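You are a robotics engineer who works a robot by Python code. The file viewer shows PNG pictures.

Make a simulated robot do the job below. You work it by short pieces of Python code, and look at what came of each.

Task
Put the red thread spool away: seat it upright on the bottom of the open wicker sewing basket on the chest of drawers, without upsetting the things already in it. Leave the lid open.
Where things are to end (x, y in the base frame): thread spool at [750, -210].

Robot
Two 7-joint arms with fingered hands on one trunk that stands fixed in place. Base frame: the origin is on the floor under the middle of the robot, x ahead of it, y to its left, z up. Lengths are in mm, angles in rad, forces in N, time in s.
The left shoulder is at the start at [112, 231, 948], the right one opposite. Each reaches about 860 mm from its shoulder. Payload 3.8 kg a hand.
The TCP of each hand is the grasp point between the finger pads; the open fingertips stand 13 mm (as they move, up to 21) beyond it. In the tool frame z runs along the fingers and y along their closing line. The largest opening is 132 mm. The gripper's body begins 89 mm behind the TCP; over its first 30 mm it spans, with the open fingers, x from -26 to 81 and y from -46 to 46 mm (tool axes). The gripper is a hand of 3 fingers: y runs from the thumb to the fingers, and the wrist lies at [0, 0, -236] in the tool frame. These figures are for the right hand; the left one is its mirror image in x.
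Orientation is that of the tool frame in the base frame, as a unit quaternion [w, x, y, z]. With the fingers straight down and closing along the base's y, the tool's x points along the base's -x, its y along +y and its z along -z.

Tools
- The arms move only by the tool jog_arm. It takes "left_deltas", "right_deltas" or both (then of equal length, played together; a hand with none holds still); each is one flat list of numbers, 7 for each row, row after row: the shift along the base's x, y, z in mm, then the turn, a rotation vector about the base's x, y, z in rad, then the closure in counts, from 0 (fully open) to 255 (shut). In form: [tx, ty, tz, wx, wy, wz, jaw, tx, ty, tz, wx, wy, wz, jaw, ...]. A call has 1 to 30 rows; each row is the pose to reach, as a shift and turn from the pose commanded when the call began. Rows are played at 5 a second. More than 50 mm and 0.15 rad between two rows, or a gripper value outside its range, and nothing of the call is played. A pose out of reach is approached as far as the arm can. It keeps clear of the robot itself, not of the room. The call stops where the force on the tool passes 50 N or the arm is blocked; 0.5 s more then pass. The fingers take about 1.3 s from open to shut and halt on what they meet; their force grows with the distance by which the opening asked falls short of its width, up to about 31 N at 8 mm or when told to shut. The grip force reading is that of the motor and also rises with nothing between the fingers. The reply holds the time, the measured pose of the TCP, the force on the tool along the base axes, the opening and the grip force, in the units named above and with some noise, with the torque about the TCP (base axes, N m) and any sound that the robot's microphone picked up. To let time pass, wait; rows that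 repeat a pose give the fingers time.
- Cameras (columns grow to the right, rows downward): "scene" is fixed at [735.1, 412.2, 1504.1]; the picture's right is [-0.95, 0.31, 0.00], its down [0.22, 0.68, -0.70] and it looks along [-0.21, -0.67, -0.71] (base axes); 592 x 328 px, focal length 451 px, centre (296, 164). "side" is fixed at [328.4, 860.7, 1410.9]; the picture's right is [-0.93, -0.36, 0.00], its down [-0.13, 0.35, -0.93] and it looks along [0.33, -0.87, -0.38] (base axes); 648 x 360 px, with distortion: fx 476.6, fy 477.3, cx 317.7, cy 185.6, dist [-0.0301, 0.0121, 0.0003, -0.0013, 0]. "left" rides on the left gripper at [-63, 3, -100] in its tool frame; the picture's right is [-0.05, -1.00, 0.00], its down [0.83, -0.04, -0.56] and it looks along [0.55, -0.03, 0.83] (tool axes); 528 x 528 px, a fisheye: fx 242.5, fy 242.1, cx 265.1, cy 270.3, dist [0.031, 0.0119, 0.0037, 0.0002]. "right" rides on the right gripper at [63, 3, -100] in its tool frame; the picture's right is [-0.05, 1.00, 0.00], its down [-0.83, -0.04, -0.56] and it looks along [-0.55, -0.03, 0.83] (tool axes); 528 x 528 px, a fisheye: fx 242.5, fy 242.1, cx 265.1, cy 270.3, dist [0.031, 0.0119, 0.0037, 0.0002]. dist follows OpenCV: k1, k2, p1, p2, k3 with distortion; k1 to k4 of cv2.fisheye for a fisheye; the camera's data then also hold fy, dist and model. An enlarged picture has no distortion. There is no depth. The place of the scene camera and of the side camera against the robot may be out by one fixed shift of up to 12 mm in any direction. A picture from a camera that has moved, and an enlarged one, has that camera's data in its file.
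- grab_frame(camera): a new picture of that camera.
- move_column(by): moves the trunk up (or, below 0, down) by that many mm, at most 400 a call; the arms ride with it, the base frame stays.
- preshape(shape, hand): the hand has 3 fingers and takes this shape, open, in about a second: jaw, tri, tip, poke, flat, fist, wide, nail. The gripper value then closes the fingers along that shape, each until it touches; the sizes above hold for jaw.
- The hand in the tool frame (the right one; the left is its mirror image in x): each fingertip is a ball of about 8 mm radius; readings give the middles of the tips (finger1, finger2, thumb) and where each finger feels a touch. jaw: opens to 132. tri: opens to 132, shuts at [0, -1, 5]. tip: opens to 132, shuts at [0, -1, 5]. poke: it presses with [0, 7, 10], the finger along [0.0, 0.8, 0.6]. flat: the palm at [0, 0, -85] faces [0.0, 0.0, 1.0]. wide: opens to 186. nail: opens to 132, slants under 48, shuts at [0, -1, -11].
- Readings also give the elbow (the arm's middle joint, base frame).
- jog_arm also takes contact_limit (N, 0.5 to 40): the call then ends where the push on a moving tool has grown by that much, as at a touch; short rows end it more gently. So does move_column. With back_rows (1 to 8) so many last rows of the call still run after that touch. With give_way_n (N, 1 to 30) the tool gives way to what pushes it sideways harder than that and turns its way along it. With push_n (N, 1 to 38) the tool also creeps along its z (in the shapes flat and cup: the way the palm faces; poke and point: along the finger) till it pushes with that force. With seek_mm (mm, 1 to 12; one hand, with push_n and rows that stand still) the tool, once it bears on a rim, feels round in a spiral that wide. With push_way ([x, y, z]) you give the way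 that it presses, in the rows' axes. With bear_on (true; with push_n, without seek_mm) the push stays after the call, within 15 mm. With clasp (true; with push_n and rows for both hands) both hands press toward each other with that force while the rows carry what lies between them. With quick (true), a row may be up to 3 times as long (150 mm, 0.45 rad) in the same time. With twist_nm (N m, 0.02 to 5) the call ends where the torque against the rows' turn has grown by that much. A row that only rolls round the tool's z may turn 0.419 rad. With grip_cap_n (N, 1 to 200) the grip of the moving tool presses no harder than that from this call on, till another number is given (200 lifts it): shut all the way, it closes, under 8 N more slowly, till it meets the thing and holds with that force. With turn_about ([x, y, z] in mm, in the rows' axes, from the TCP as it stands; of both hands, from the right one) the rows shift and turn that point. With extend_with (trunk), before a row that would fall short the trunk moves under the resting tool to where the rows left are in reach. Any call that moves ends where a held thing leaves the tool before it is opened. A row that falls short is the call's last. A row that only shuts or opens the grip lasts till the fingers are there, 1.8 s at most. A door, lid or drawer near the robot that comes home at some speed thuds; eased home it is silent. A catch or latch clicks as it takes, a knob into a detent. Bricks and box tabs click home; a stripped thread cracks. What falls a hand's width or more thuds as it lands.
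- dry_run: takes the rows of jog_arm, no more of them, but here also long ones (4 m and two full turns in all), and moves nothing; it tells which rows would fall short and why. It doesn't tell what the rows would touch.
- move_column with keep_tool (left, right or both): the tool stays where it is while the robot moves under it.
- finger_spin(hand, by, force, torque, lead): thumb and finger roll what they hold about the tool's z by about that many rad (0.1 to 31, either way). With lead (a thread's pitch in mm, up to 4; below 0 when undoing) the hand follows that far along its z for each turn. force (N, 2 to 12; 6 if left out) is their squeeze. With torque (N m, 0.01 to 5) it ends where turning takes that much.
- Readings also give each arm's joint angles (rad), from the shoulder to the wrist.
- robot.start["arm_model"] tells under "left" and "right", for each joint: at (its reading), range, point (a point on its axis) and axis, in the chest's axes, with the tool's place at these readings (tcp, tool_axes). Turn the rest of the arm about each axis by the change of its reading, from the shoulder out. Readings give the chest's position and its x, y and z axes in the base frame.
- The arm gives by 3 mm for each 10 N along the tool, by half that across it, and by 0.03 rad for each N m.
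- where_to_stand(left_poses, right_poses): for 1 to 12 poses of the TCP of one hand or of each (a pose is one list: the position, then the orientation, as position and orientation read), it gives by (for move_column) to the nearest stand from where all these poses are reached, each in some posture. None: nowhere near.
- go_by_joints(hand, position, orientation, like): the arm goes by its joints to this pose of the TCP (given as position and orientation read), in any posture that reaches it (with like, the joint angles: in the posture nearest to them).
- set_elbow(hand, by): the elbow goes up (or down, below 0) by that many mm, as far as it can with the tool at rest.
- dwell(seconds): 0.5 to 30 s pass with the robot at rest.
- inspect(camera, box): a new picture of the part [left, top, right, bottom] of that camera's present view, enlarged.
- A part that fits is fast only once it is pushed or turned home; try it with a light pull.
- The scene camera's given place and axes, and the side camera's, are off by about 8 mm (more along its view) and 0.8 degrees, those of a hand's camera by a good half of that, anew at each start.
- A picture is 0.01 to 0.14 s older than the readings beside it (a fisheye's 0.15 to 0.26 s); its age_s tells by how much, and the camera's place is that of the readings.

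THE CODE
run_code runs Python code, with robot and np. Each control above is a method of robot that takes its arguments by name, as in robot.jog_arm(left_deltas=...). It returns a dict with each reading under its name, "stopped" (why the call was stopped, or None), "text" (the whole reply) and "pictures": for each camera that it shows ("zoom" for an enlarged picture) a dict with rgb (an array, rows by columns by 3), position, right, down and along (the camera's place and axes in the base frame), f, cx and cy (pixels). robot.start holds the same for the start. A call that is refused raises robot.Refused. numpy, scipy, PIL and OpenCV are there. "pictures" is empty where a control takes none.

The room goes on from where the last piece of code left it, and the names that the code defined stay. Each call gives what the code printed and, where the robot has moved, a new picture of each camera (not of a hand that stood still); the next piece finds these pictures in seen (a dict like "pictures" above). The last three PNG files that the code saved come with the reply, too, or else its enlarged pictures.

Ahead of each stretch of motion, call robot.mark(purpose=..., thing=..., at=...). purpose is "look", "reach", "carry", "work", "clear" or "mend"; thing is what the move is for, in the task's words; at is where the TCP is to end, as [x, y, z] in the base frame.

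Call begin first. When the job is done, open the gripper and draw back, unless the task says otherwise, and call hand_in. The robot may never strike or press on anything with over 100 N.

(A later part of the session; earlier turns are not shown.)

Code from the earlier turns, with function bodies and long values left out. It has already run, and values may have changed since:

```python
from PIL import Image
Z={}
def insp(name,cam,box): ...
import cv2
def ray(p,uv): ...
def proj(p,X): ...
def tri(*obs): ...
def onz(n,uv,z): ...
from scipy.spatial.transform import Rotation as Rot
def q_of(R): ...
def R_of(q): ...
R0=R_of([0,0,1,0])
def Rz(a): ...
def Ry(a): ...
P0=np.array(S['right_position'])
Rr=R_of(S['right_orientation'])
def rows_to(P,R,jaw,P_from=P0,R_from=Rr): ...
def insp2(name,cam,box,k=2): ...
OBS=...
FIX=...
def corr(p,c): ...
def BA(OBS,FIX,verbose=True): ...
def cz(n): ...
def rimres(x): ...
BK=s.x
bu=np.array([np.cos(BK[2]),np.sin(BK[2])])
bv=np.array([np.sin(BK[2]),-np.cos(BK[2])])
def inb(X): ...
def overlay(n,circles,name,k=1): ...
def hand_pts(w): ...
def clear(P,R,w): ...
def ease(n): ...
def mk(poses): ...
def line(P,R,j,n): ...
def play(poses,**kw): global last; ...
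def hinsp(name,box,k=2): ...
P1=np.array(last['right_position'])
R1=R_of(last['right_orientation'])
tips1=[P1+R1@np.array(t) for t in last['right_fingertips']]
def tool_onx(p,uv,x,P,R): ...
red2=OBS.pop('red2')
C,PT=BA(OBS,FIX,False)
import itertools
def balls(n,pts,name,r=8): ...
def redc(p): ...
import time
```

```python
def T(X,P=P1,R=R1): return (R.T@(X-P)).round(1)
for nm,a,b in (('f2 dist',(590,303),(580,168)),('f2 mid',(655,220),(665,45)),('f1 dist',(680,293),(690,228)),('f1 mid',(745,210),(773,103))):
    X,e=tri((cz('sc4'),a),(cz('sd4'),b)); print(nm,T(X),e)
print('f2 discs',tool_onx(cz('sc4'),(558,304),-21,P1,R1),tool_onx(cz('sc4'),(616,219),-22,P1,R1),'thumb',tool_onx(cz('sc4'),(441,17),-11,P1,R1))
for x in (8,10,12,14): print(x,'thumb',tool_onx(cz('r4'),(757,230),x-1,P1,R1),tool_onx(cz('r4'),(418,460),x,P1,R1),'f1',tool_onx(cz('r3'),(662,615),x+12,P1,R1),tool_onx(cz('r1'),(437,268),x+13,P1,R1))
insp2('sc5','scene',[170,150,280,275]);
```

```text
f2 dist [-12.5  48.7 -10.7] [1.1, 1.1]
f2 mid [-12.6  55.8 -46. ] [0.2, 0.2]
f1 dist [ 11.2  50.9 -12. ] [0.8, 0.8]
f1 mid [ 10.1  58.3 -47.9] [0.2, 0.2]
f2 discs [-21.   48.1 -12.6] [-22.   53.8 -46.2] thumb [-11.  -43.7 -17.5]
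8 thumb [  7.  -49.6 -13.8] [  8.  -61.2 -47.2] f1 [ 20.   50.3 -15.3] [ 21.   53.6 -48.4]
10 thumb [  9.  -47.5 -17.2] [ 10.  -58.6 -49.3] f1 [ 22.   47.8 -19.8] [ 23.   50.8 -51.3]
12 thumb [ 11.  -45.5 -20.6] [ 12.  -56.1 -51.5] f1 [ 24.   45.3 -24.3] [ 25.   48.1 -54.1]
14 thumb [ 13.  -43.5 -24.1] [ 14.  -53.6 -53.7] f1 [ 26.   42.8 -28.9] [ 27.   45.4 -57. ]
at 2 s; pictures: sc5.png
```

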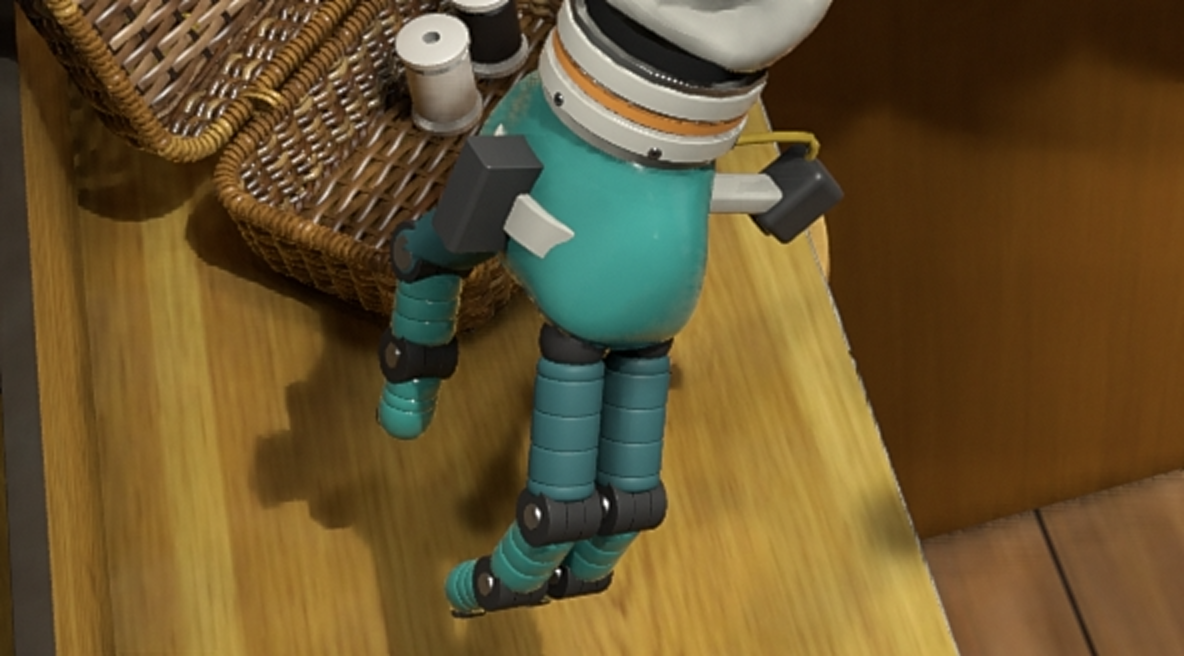

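```python
def rimline(B,rc=17,n=200):
    cx,cy,a,L,W,z=B[:6]; u=np.array([np.cos(a),np.sin(a),0]); v=np.array([np.sin(a),-np.cos(a),0]); pts=[]
    cs=[(L-rc,W-rc,0),(-(L-rc),W-rc,90),(-(L-rc),-(W-rc),180),(L-rc,-(W-rc),270)]
    for i,(p,q,a0) in enumerate(cs):
        for t in np.radians(np.linspace(a0,a0+90,12)): pts.append((p+rc*np.cos(t),q+rc*np.sin(t)))
        p2,q2,a2=cs[(i+1)%4]; e=np.array(pts[-1]); f=np.array([p2+rc*np.cos(np.radians(a2)),q2+rc*np.sin(np.radians(a2))])
        for t in np.linspace(0,1,40)[1:-1]: pts.append(tuple(e+(f-e)*t))
    pts=np.array(pts); return np.array([cx,cy,z])+pts[:,:1]*u+pts[:,1:]*v
def rimov(n,B,name,rr=4.5,rc=17):
    p=cz(n); im=p['rgb'].copy(); L=rimline(B,rc)
    for i,X in enumerate(L):
        t=L[(i+1)%len(L)]-L[i-1]; s=np.cross(t,X-p['position']); s/=np.linalg.norm(s)
        for k in (-1,1):
            uv=proj(p,X+k*rr*s); cv2.circle(im,(int(round(uv[0])),int(round(uv[1]))),1,(0,255,0),-1)
    Image.fromarray(im).save(name)
rimov('r2',BK,'o1.png');rimov('sc2',BK,'o2.png');rimov('sd2',BK,'o3.png')
```

```text
at 2 s; pictures: o1.png, o2.png, o3.png
```

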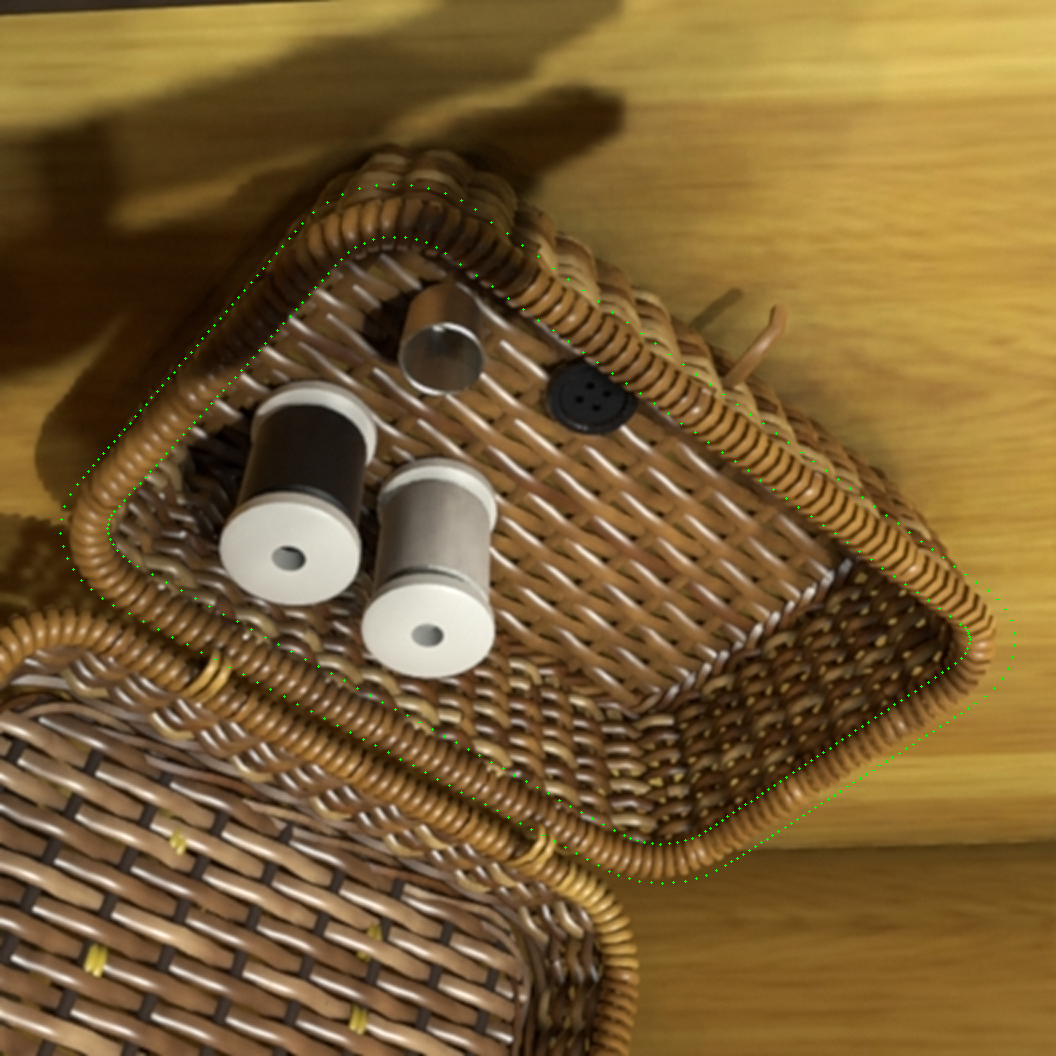

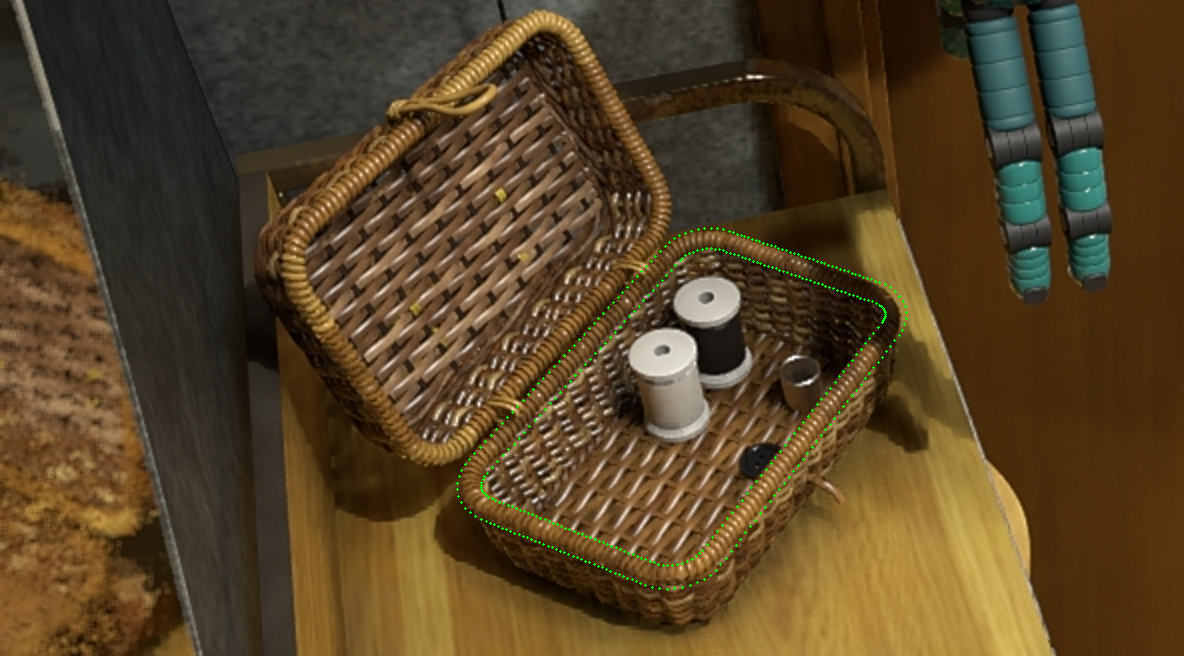

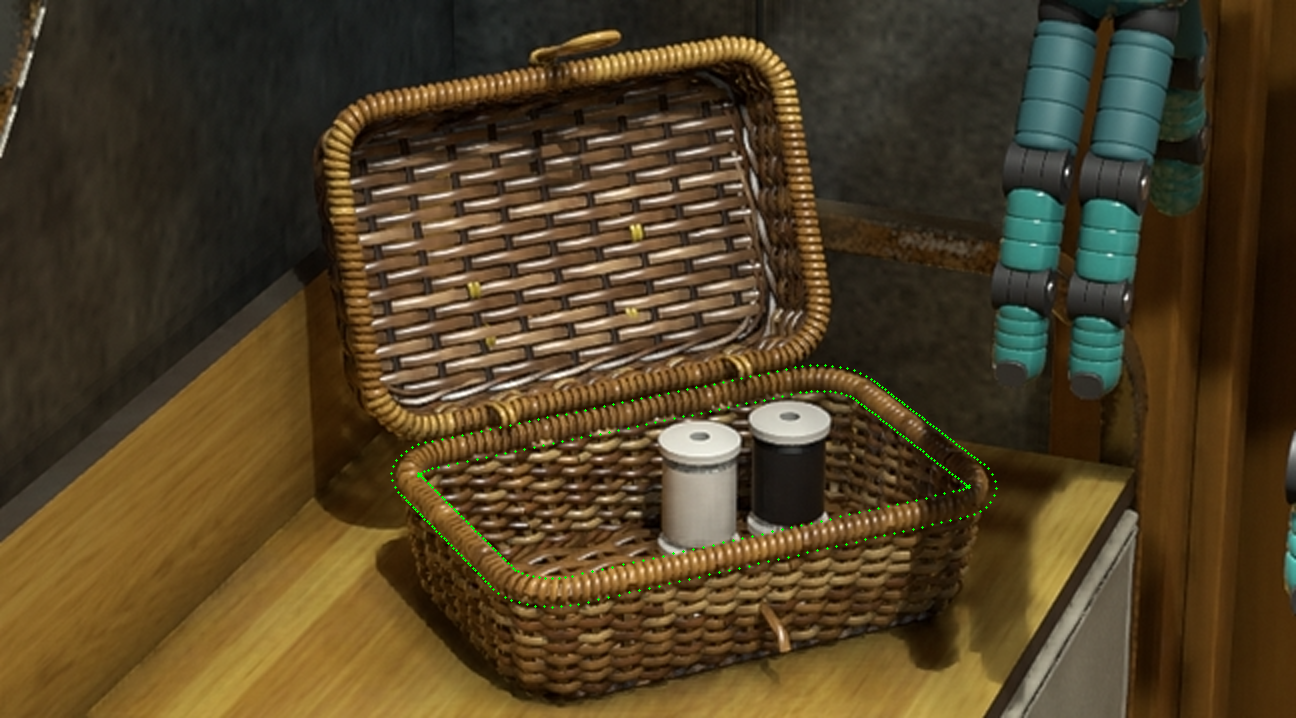

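```python
def hand_pts(yf,yt):
    out=[]
    for x,sg,y in ((12,1,yf),(-12,1,yf),(0,-1,yt)):
        sl=np.radians(np.interp(y,[8,35,74],[53,39,5]))
        a=np.array([y,4.7 if sg>0 else 3.8]); b=a+22*np.array([np.sin(sl),-np.cos(sl)])
        my=np.interp(y,[8,35,74],[50,57,60]); m=np.array([my,b[1]-np.sqrt(35.5**2-(my-b[0])**2)]); c=np.array([35,-90])
        for p,q,r0,r1 in ((a,b,8,9),(b,m,9.5,10),(m,c,10.5,11)):
            for t in np.linspace(0,1,10):
                e=p+(q-p)*t; out.append([x,sg*e[0],e[1],r0+(r1-r0)*t])
    return np.array(out)
def clear(P,R,yf,yt,det=False):
    H=hand_pts(yf,yt); X=P+H[:,:3]@R.T; r=H[:,3]
    d=X[:,:2]-BK[:2]; a=np.abs(d@bu); b=np.abs(d@bv); rc=22
    qx=a-(BK[3]-1-rc); qy=b-(BK[4]-rc)
    sd=np.hypot(np.maximum(qx,0),np.maximum(qy,0))+np.minimum(np.maximum(qx,qy),0)-rc
    rim=(np.hypot(sd,np.maximum(X[:,2]-BK[5],0))-4.5-r)
    ws=(np.hypot(np.maximum(np.hypot(*(X[:,:2]-PT['white'][:2]).T)-14,0),np.maximum(X[:,2]-850,0))-r).min()
    return [round(float(v),1) for v in (rim[:30].min(),rim[30:60].min(),rim[60:].min(),ws)]
def Rx(a): return Rot.from_rotvec([np.radians(a),0,0]).as_matrix()
for tilt,h in ((30,26),(30,32),(24,32),(24,34)):
  for yaw in (-43,-20,0,20,35,47,55,62,70):
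    R=Rz(yaw)@Ry(-tilt)@R0
    P=np.array([750,-210,808+h])-4.5*R[:,2]
    r=robot.dry_run(right_deltas=mk([(P+[0,0,60],R,120),(P,R,120)]))
    print(tilt,h,yaw,clear(P,R,18.5,21.5),clear(P,R,23,26),r['text'][:22])
for tilt in (18,20,22,24,26):
  for yaw in (15,23,30):
    R=Rz(yaw)@Ry(-tilt)@R0
    P=np.array([749,41,802+32])-4.5*R[:,2]
    r=robot.dry_run(right_deltas=mk([(P+[0,0,35],R,120),(P,R,120),(P+[0,0,50],R,120)]))
    print(tilt,yaw,r['text'][:95].split('\n')[0])
```

```text
30 26 -43 [-9.7, -2.8, 25.9, 13.9] [-11.9, -5.4, 25.9, 12.4] every row is in reach

30 26 -20 [-1.9, -1.5, 35.3, 0.6] [-3.2, -4.0, 34.1, -2.1] every row is in reach

30 26 0 [-5.4, 3.7, 22.9, -3.4] [-6.4, 1.5, 20.5, -5.3] every row is in reach

30 26 20 [-6.8, 8.0, 12.2, 4.1] [-8.5, 6.3, 9.5, 3.9] every row is in reach

30 26 35 [-5.2, 5.6, 6.1, 14.2] [-6.9, 3.3, 3.5, 14.9] every row is in reach

30 26 47 [-1.8, 5.0, 3.1, 23.4] [-3.4, 2.5, 0.6, 24.4] every row is in reach

30 26 55 [1.5, 5.3, 2.0, 29.5] [-0.1, 2.5, -0.3, 30.8] every row is in reach

30 26 62 [5.2, 6.0, 1.6, 34.7] [3.6, 3.0, -0.6, 36.2] every row is in reach

30 26 70 [10.2, 7.3, 1.7, 31.8] [8.6, 4.3, -0.3, 33.8] every row is in reach

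30 32 -43 [-6.1, 1.3, 29.0, 14.2] [-8.7, -0.2, 29.0, 12.8] every row is in reach

30 32 -20 [2.1, 2.3, 35.8, 2.4] [0.3, 0.6, 34.2, -0.6] every row is in reach

30 32 0 [-1.4, 6.6, 23.6, 0.4] [-2.7, 4.8, 21.3, -1.8] every row is in reach

30 32 20 [-2.8, 12.0, 13.8, 7.5] [-4.7, 10.0, 10.8, 7.2] every row is in reach

30 32 35 [-1.4, 9.4, 8.7, 16.8] [-3.5, 6.8, 5.6, 17.3] every row is in reach

30 32 47 [1.6, 8.5, 6.2, 25.2] [-0.6, 5.7, 3.2, 26.2] every row is in reach

30 32 55 [4.6, 8.4, 5.3, 30.9] [2.5, 5.7, 2.5, 32.2] every row is in reach

30 32 62 [8.0, 8.8, 5.2, 35.2] [5.8, 6.1, 2.6, 37.4] every row is in reach

30 32 70 [12.5, 9.8, 5.5, 31.8] [10.4, 7.3, 3.2, 33.8] every row is in reach

24 32 -43 [-5.1, 1.0, 32.2, 13.1] [-8.0, -0.6, 32.3, 11.6] every row is in reach

24 32 -20 [3.8, 1.5, 34.5, 2.2] [1.3, -0.2, 33.4, -0.7] every row is in reach

24 32 0 [1.1, 5.2, 22.7, 1.8] [-0.4, 3.6, 20.4, -0.6] every row is in reach

24 32 20 [-1.1, 12.3, 13.4, 9.9] [-3.1, 10.6, 10.4, 9.3] every row is in reach

24 32 35 [0.1, 9.6, 8.8, 19.2] [-2.2, 6.9, 5.6, 19.7] every row is in reach

24 32 47 [2.9, 8.2, 6.7, 27.5] [0.5, 5.4, 3.6, 28.5] every row is in reach

24 32 55 [5.6, 7.9, 6.1, 32.9] [3.3, 5.2, 3.1, 34.3] every row is in reach

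24 32 62 [8.6, 8.2, 6.1, 34.7] [6.3, 5.5, 3.3, 37.0] every row is in reach

24 32 70 [12.8, 8.9, 6.7, 31.6] [10.5, 6.4, 4.2, 33.4] right hand would fall 
24 34 -43 [-3.9, 2.6, 33.1, 13.6] [-6.9, 1.0, 33.1, 12.2] every row is in reach

24 34 -20 [4.8, 3.0, 34.9, 3.1] [1.9, 1.1, 33.7, 0.6] every row is in reach

24 34 0 [2.2, 6.5, 23.2, 2.9] [0.7, 4.6, 21.0, 0.7] every row is in reach

24 34 20 [0.3, 12.8, 14.0, 10.8] [-2.0, 11.0, 11.2, 10.3] every row is in reach

24 34 35 [1.4, 10.8, 9.6, 20.0] [-1.1, 8.1, 6.6, 20.4] every row is in reach

24 34 47 [4.0, 9.4, 7.7, 28.0] [1.4, 6.7, 4.6, 29.0] every row is in reach

24 34 55 [6.6, 9.1, 7.2, 33.3] [4.1, 6.5, 4.2, 34.7] every row is in reach

24 34 62 [9.6, 9.3, 7.3, 34.7] [7.0, 6.8, 4.4, 37.0] every row is in reach

24 34 70 [13.6, 10.0, 7.8, 31.6] [11.1, 7.7, 5.2, 33.4] right hand would fall 
18 15 right hand would fall short: row 1, 2, 3 (row 1: the arm is stretched; short by 13.0 mm and 0.0
18 23 right hand would fall short: row 1, 2, 3 (row 1: the arm is stretched; short by 12.0 mm and 0.0
18 30 right hand would fall short: row 1, 2, 3 (row 1: the arm is stretched; short by 12.0 mm and 0.0
20 15 right hand would fall short: row 1, 3 (row 1: the arm is stretched; short by 5.0 mm and 0.017 r
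20 23 right hand would fall short: row 1, 3 (row 1: the arm is stretched; short by 3.0 mm and 0.017 r
20 30 right hand would fall short: row 1, 3 (row 1: the arm is stretched; short by 5.0 mm and 0.017 r
22 15 every row is in reach
22 23 every row is in reach
22 30 every row is in reach
24 15 every row is in reach
24 23 every row is in reach
24 30 every row is in reach
26 15 every row is in reach
26 23 every row is in reach
26 30 every row is in reach
at 2 s; pictures: scene, side
```

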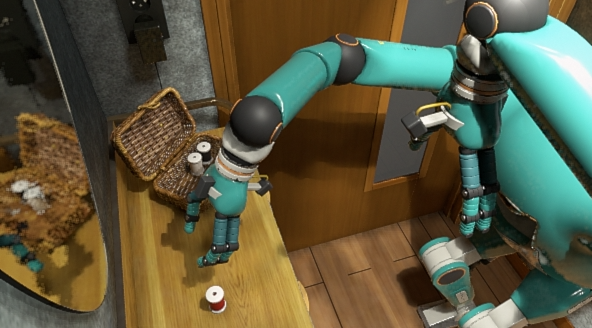

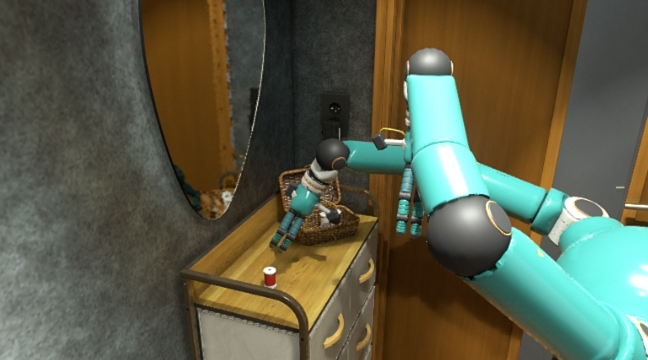

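```python
Rg=Rz(23)@Ry(-24)@R0
Pg=np.array([749.1,40.9,802+31.5])-4.5*Rg[:,2]
Ppre=Pg-48*Rg[:,2]
ps=line(Ppre,Rg,140,5)
print(robot.dry_run(right_deltas=mk(ps+[(Pg,Rg,140)]))['text'])
robot.mark(purpose='reach',thing='red thread spool',at=Pg.round().tolist())
r=play(ps); print(Ppre,Pg)
insp2('sc6','scene',[180,245,250,328]);insp2('sd6','side',[250,225,305,295]);hinsp('r6',[150,140,380,330]);
```

```text
every row is in reach
right fingertips at the last pose, as now bent (base frame): [[725.0, 69.0, 828.0], [745.0, 77.0, 838.0], [763.0, 7.0, 834.0]]
t: 4.0
right_position: [728.5, 33.3, 881.8]
right_orientation: [0.204, -0.196, 0.958, 0.042]
right_wrist_force: [-0.3, 0.3, -0.3]
right_moment: [-0.01, -0.03, -0.01]
right_width: 58.6
right_grip_force: 0.1
right_shape: jaw
right_fingertips: [[11.1, 36.5, 5.5], [-12.4, 37.0, 4.8], [0.3, -38.5, 3.4]]
right_joint angles: [2.454, 0.529, -1.314, 0.812, 1.543, -1.417, -1.136]
right_elbow: [422.3, -201.3, 1024.6]
right joints allow a turn about the tool's z of: [4.014, -1.745]
trunk travel left (down, up): [-225.0, 257.0]
chest position: [69.0, 0.8, 931.4]
chest axes: [[0.8017, -0.0001, -0.5977], [0.0, 1.0, -0.0001], [0.5977, 0.0001, 0.8017]]
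[729.44383966  32.55645495 881.46113653] [747.41518626  40.184839   837.61095456]
at 4 s; pictures: scene, right, side, sc6.png, sd6.png, r6.png
```

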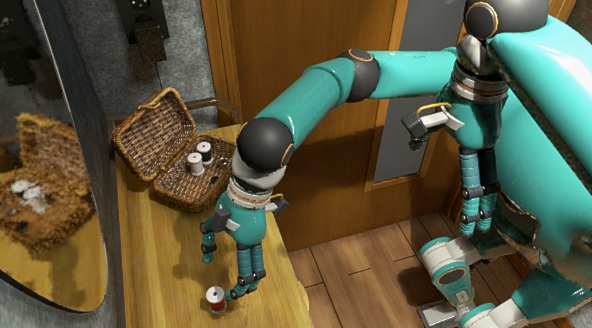

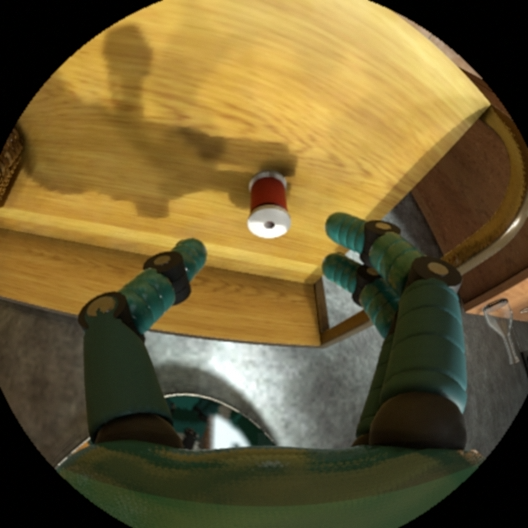

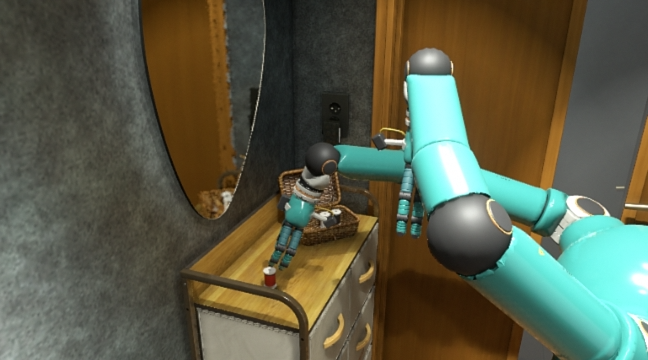

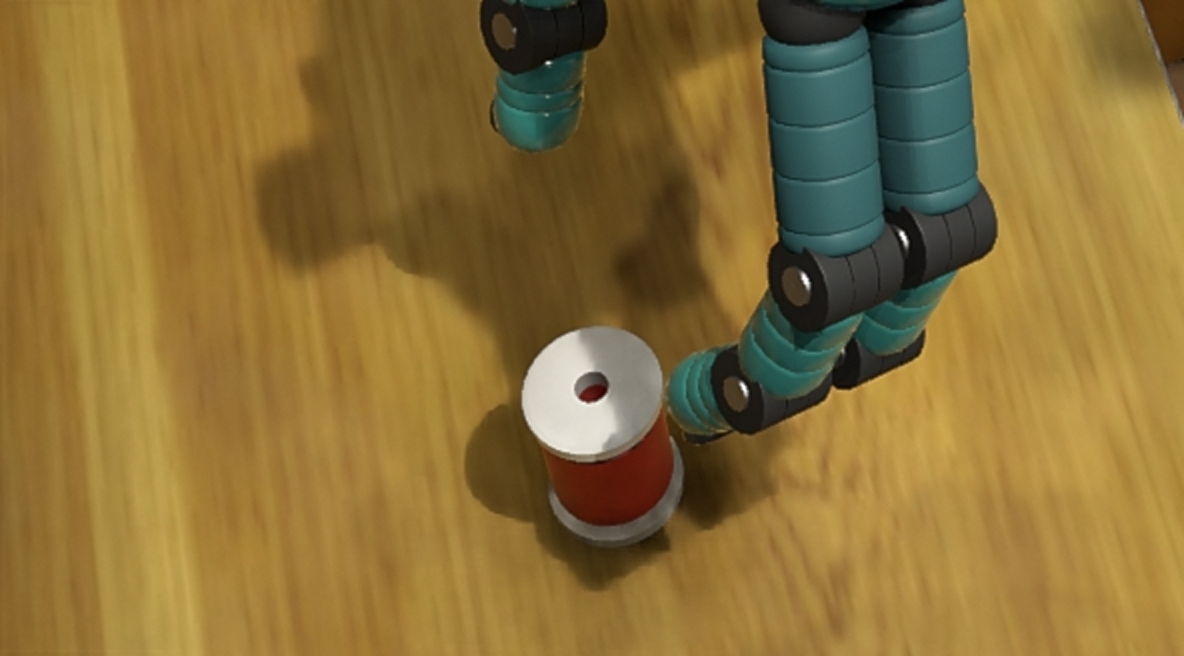

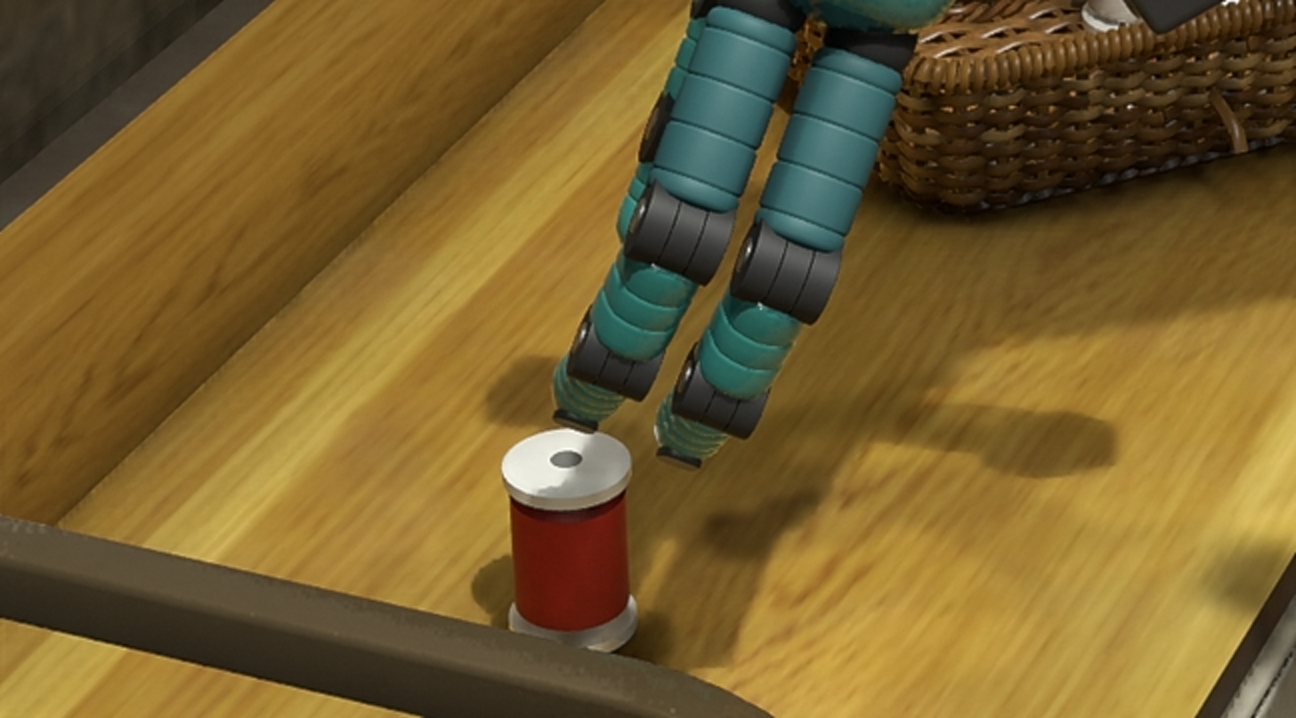

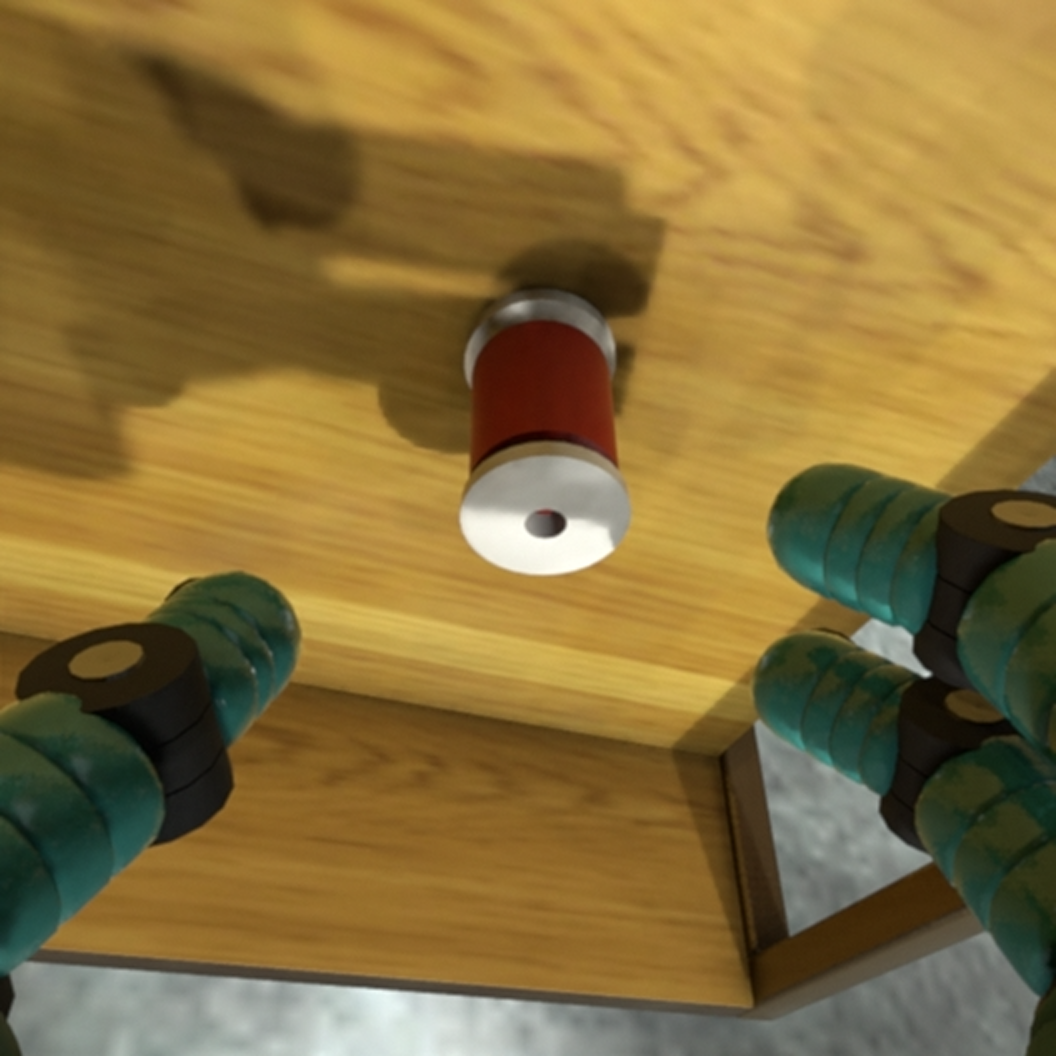

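```python
P2=np.array(last['right_position']); R2=R_of(last['right_orientation'])
tips2=[P2+R2@np.array(t) for t in last['right_fingertips']]
o=[('sc6',(591,386)),('sd6',(566,459)),('r6',(545.5,523))]
print(tri(*[(cz(n),uv) for n,uv in o]))
for t in tips2: print([proj(cz(n),t).round() for n in ('sc6','sd6','r6')])
OBS['red2']=o
FIX2=FIX+[(tips2[2],'sc6',(537,110),4),(tips2[1],'sc6',(711,394),4),(tips2[0],'sd6',(690,428),5),(tips2[1],'sd6',(588,390),5),
 (tips2[0],'r6',(828,524),5),(tips2[1],'r6',(808,685),5),(tips2[2],'r6',(242,630),5),
 (tips1[2],'sc4',(457,92),4),(tips1[1],'sc4',(541,308),4)]
C,PT=BA(OBS,FIX2)
```

```text
(array([748.1,  42.7, 844.6]), [0.9, 0.2, 0.8])
[array([809., 355.]), array([696., 433.]), array([828., 516.])]
[array([716., 398.]), array([592., 393.]), array([811., 680.])]
[array([548., 111.]), array([664., 229.]), array([236., 626.])]
scene [ 2.3 -0.8 -0. ] [ 0.64  0.32 -0.09]
side [-3.1 -1.5  1.9] [-0.3   0.25 -0.02]
right [-3.9 -1.8 -1.6] [ 0.21 -0.15 -0.32]
white [ 729.5 -267.5  849.2] [0.7 0.8 0.9]
black [ 706.3 -293.9  849.2] [0.7 0.8 1. ]
y1 [ 780.3 -338.9  889.2] [0.9 1.1 1.1]
y2 [ 777.6 -326.7  863.6] [0.9 1.1 1.1]
y3 [ 822.  -289.5  879.6] [0.9 1.  1.1]
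y4 [ 815.1 -286.6  862.8] [1.  1.1 1.1]
button [ 699.6 -231.   807.9] [0.7 0.8 1.1]
thimble [ 674.6 -261.3  826.5] [0.7 0.7 1. ]
peg [ 672.5 -192.1  817.5] [0.6 0.7 0.8]
red [785.4 -20.7 843.6] [0.6 0.9 1.1]
corner [ 607.4 -391.2  803.5] [0.9 2.  1.5]
red2 [747.3  42.8 844.1] [0.4 0.4 0.6]
res [-0.1  0.3  0.1  0.3  0.2  0.  -0.2  0.3  0.2  0.3  0.   0.   0.2 -0.1
 -0.4 -0.   0.3 -0.1 -0.4  0.7  0.6 -0.  -0.3  0.8  0.2 -0.2 -0.2 -0.6
 -0.1  0.3  0.2 -1.1 -0.5 -1.3 -0.6  1.   1.   0.7  0.1 -0.1 -0.1 -0.1
  0.6 -0.1 -1.  -0.8  0.5  0.7  0.  -0.  -0.   0.  -0.1  0.2  0.1 -0.1
  0.4  0.6  0.1 -0.4 -0.4  0.1 -0.5 -0.2  0.3  0.3  0.7  0.8 -0.4 -1.
 -0.9  0.5  0.1 -0.3 -1.4  0.1  1.3 -0.5 -0.8  0.3  0.4  0.4  0.1  0.1
  0.2 -0.9  0.7 -0.3 -0.7 -0.3 -0.6 -0.2 -0.3 -0.5]
at 4 s; pictures: none, as the robot has not moved
```

```python
Pg=np.array([747.5,42.7,802.4+31.3])-4.5*Rg[:,2]-1.0*Rg[:,1]+[0.5,-0.4,0]
ps=line(Pg,Rg,170,5)
r=play(ps)
if r['stopped'] is None and np.linalg.norm(np.array(r['right_position'])-Pg)<2.5:
    r=play([(Pg,Rg,255)],grip_cap_n=7)
print(Pg)
insp2('sc7','scene',[185,260,255,328]);insp2('sd7','side',[250,235,305,295]);hinsp('r7',[170,150,380,340]);
```

```text
t: 5.4
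right_position: [746.4, 39.9, 838.1]
right_orientation: [0.204, -0.194, 0.959, 0.042]
right_wrist_force: [-0.9, 0.4, 0.1]
right_moment: [0.03, 0.02, 0.01]
right_width: 43.9
right_grip_force: 0.1
right_shape: jaw
right_fingertips: [[11.6, 30.3, 5.9], [-11.7, 29.8, 5.6], [0.1, -31.4, 4.0]]
right_joint angles: [2.391, 0.463, -1.316, 0.714, 1.508, -1.351, -1.182]
right_elbow: [428.0, -184.8, 1001.1]
right joints allow a turn about the tool's z of: [4.189, -1.745]
trunk travel left (down, up): [-225.0, 257.0]
chest position: [69.2, 0.7, 931.4]
chest axes: [[0.8016, 0.0, -0.5979], [0.0, 1.0, 0.0], [0.5979, 0.0, 0.8016]]
t: 6.9
right_position: [746.4, 39.6, 838.2]
right_orientation: [0.204, -0.194, 0.959, 0.042]
right_wrist_force: [0.8, 0.4, 0.5]
right_mean force: [-0.1, 0.13, 0.12]
right_moment: [0.02, -0.01, -0.05]
right_width: 16.8
right_grip_force: 1.0
right_shape: jaw
right_fingertips: [[11.9, 8.0, 5.1], [-12.6, 16.5, 4.2], [-0.6, -22.8, 4.7]]
right_touch: [[7.1, 3.1, 5.1], -, -]
right_joint angles: [2.391, 0.464, -1.316, 0.716, 1.508, -1.351, -1.182]
right_elbow: [428.0, -184.8, 1001.1]
right joints allow a turn about the tool's z of: [4.189, -1.745]
trunk travel left (down, up): [-225.0, 257.0]
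chest position: [69.2, 0.7, 931.4]
chest axes: [[0.8016, 0.0, -0.5979], [0.0, 1.0, 0.0], [0.5979, 0.0, 0.8016]]
[746.70591739  40.66433414 837.81095456]
at 7 s; pictures: scene, right, side, sc7.png, sd7.png, r7.png
```

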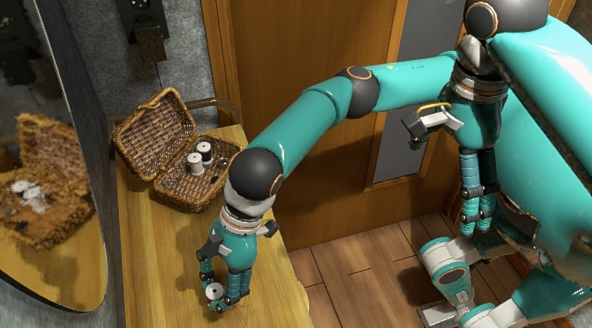

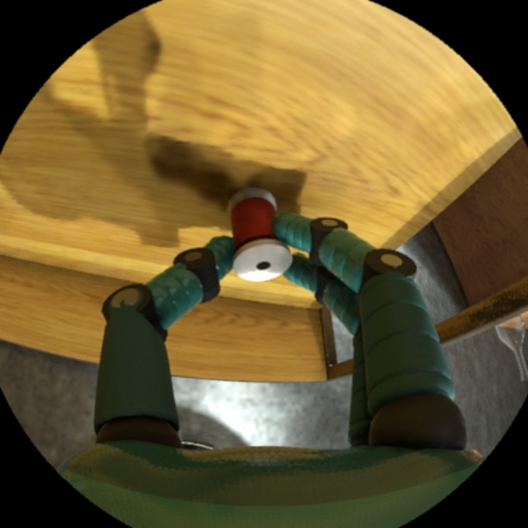

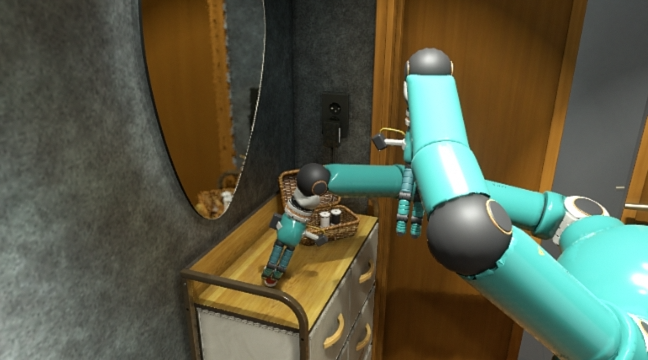

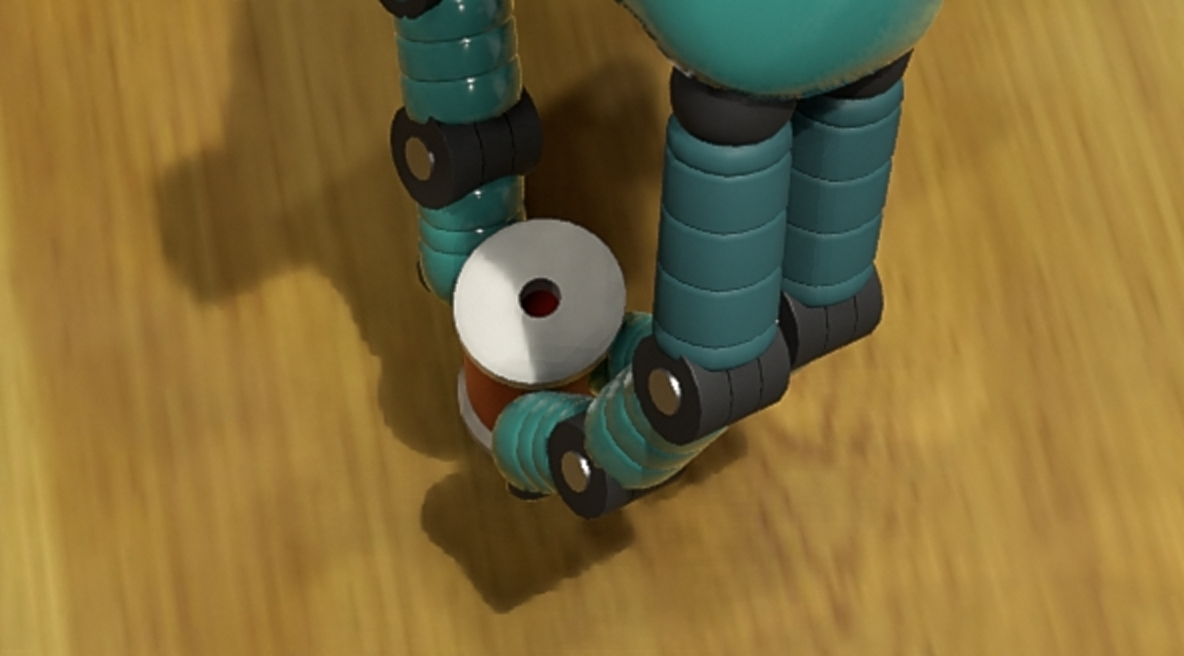

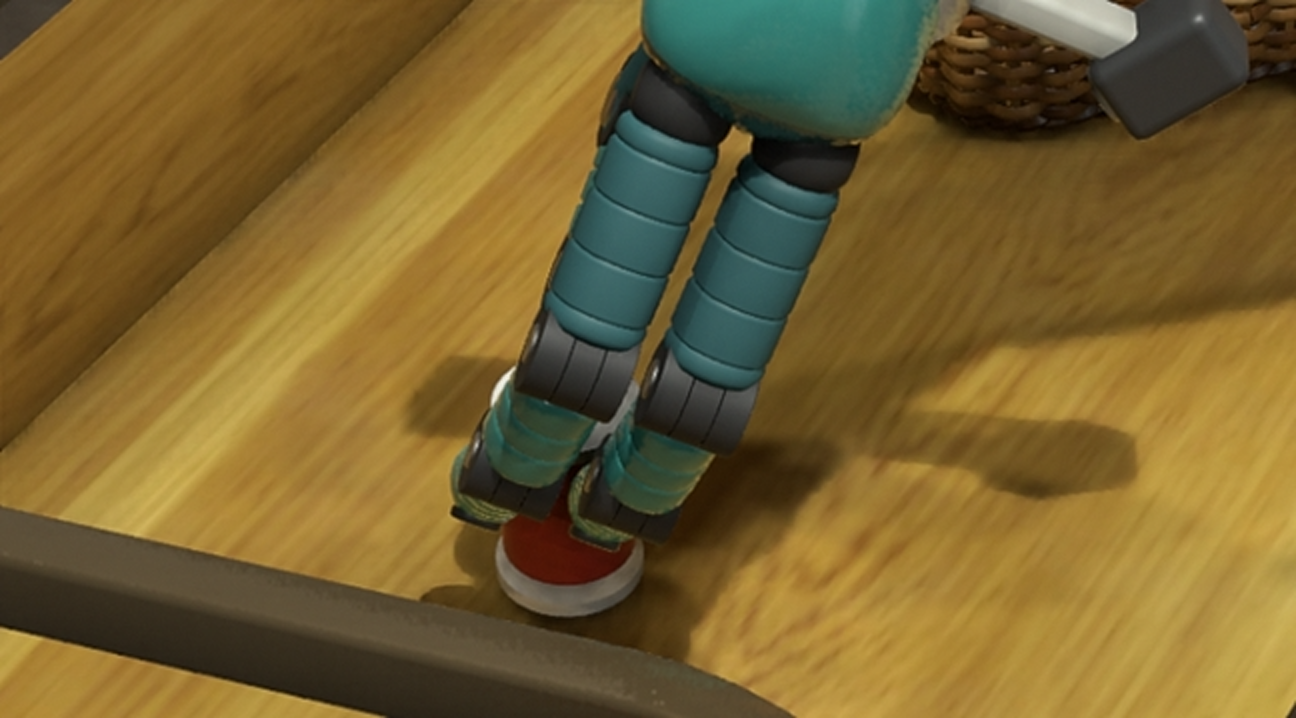

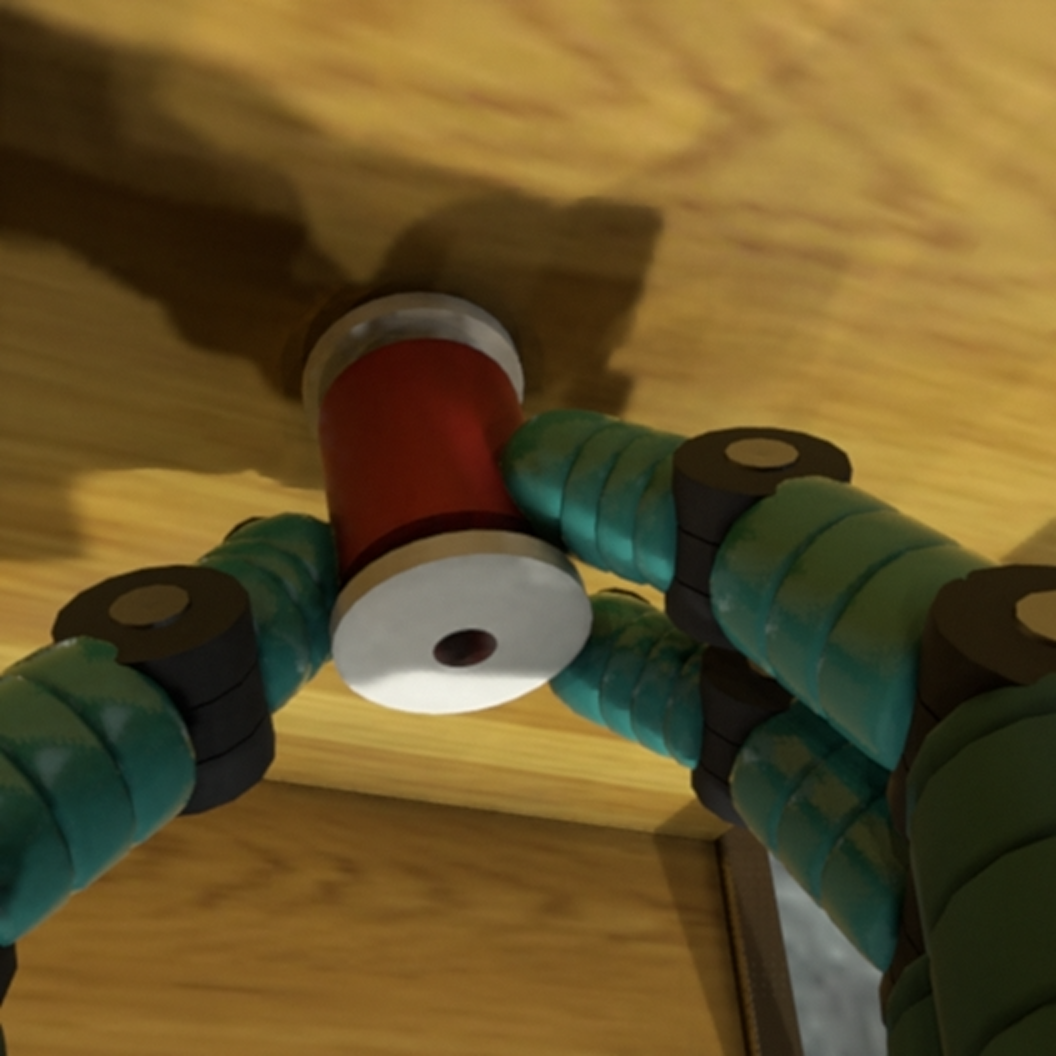

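```python
def show(r): print('\n'.join(l for l in r['text'].split('\n') if not l.startswith(('left','chest','trunk'))))
last=robot.dwell(seconds=0.6); show(last)
insp2('sc8','scene',[185,260,255,328]);insp2('sd8','side',[250,235,305,295]);hinsp('r8',[170,150,380,340]);
```

```text
t: 7.5
right_position: [746.4, 39.6, 838.2]
right_orientation: [0.204, -0.194, 0.959, 0.042]
right_wrist_force: [0.8, -0.4, 0.9]
right_mean force: [-0.13, 0.11, 0.1]
right_moment: [0.0, 0.01, -0.01]
right_width: 16.9
right_grip_force: 4.0
right_shape: jaw
right_fingertips: [[11.9, 8.0, 5.1], [-11.9, 13.3, 4.1], [-0.7, -20.3, 3.7]]
right_touch: [[8.6, 4.2, 2.1], [-8.3, 8.7, 2.6], [0.6, -12.6, 2.1]]
right_joint angles: [2.391, 0.464, -1.316, 0.716, 1.508, -1.351, -1.182]
right_elbow: [428.0, -184.8, 1001.1]
at 8 s; pictures: scene, side, sc8.png, sd8.png, r8.png
```

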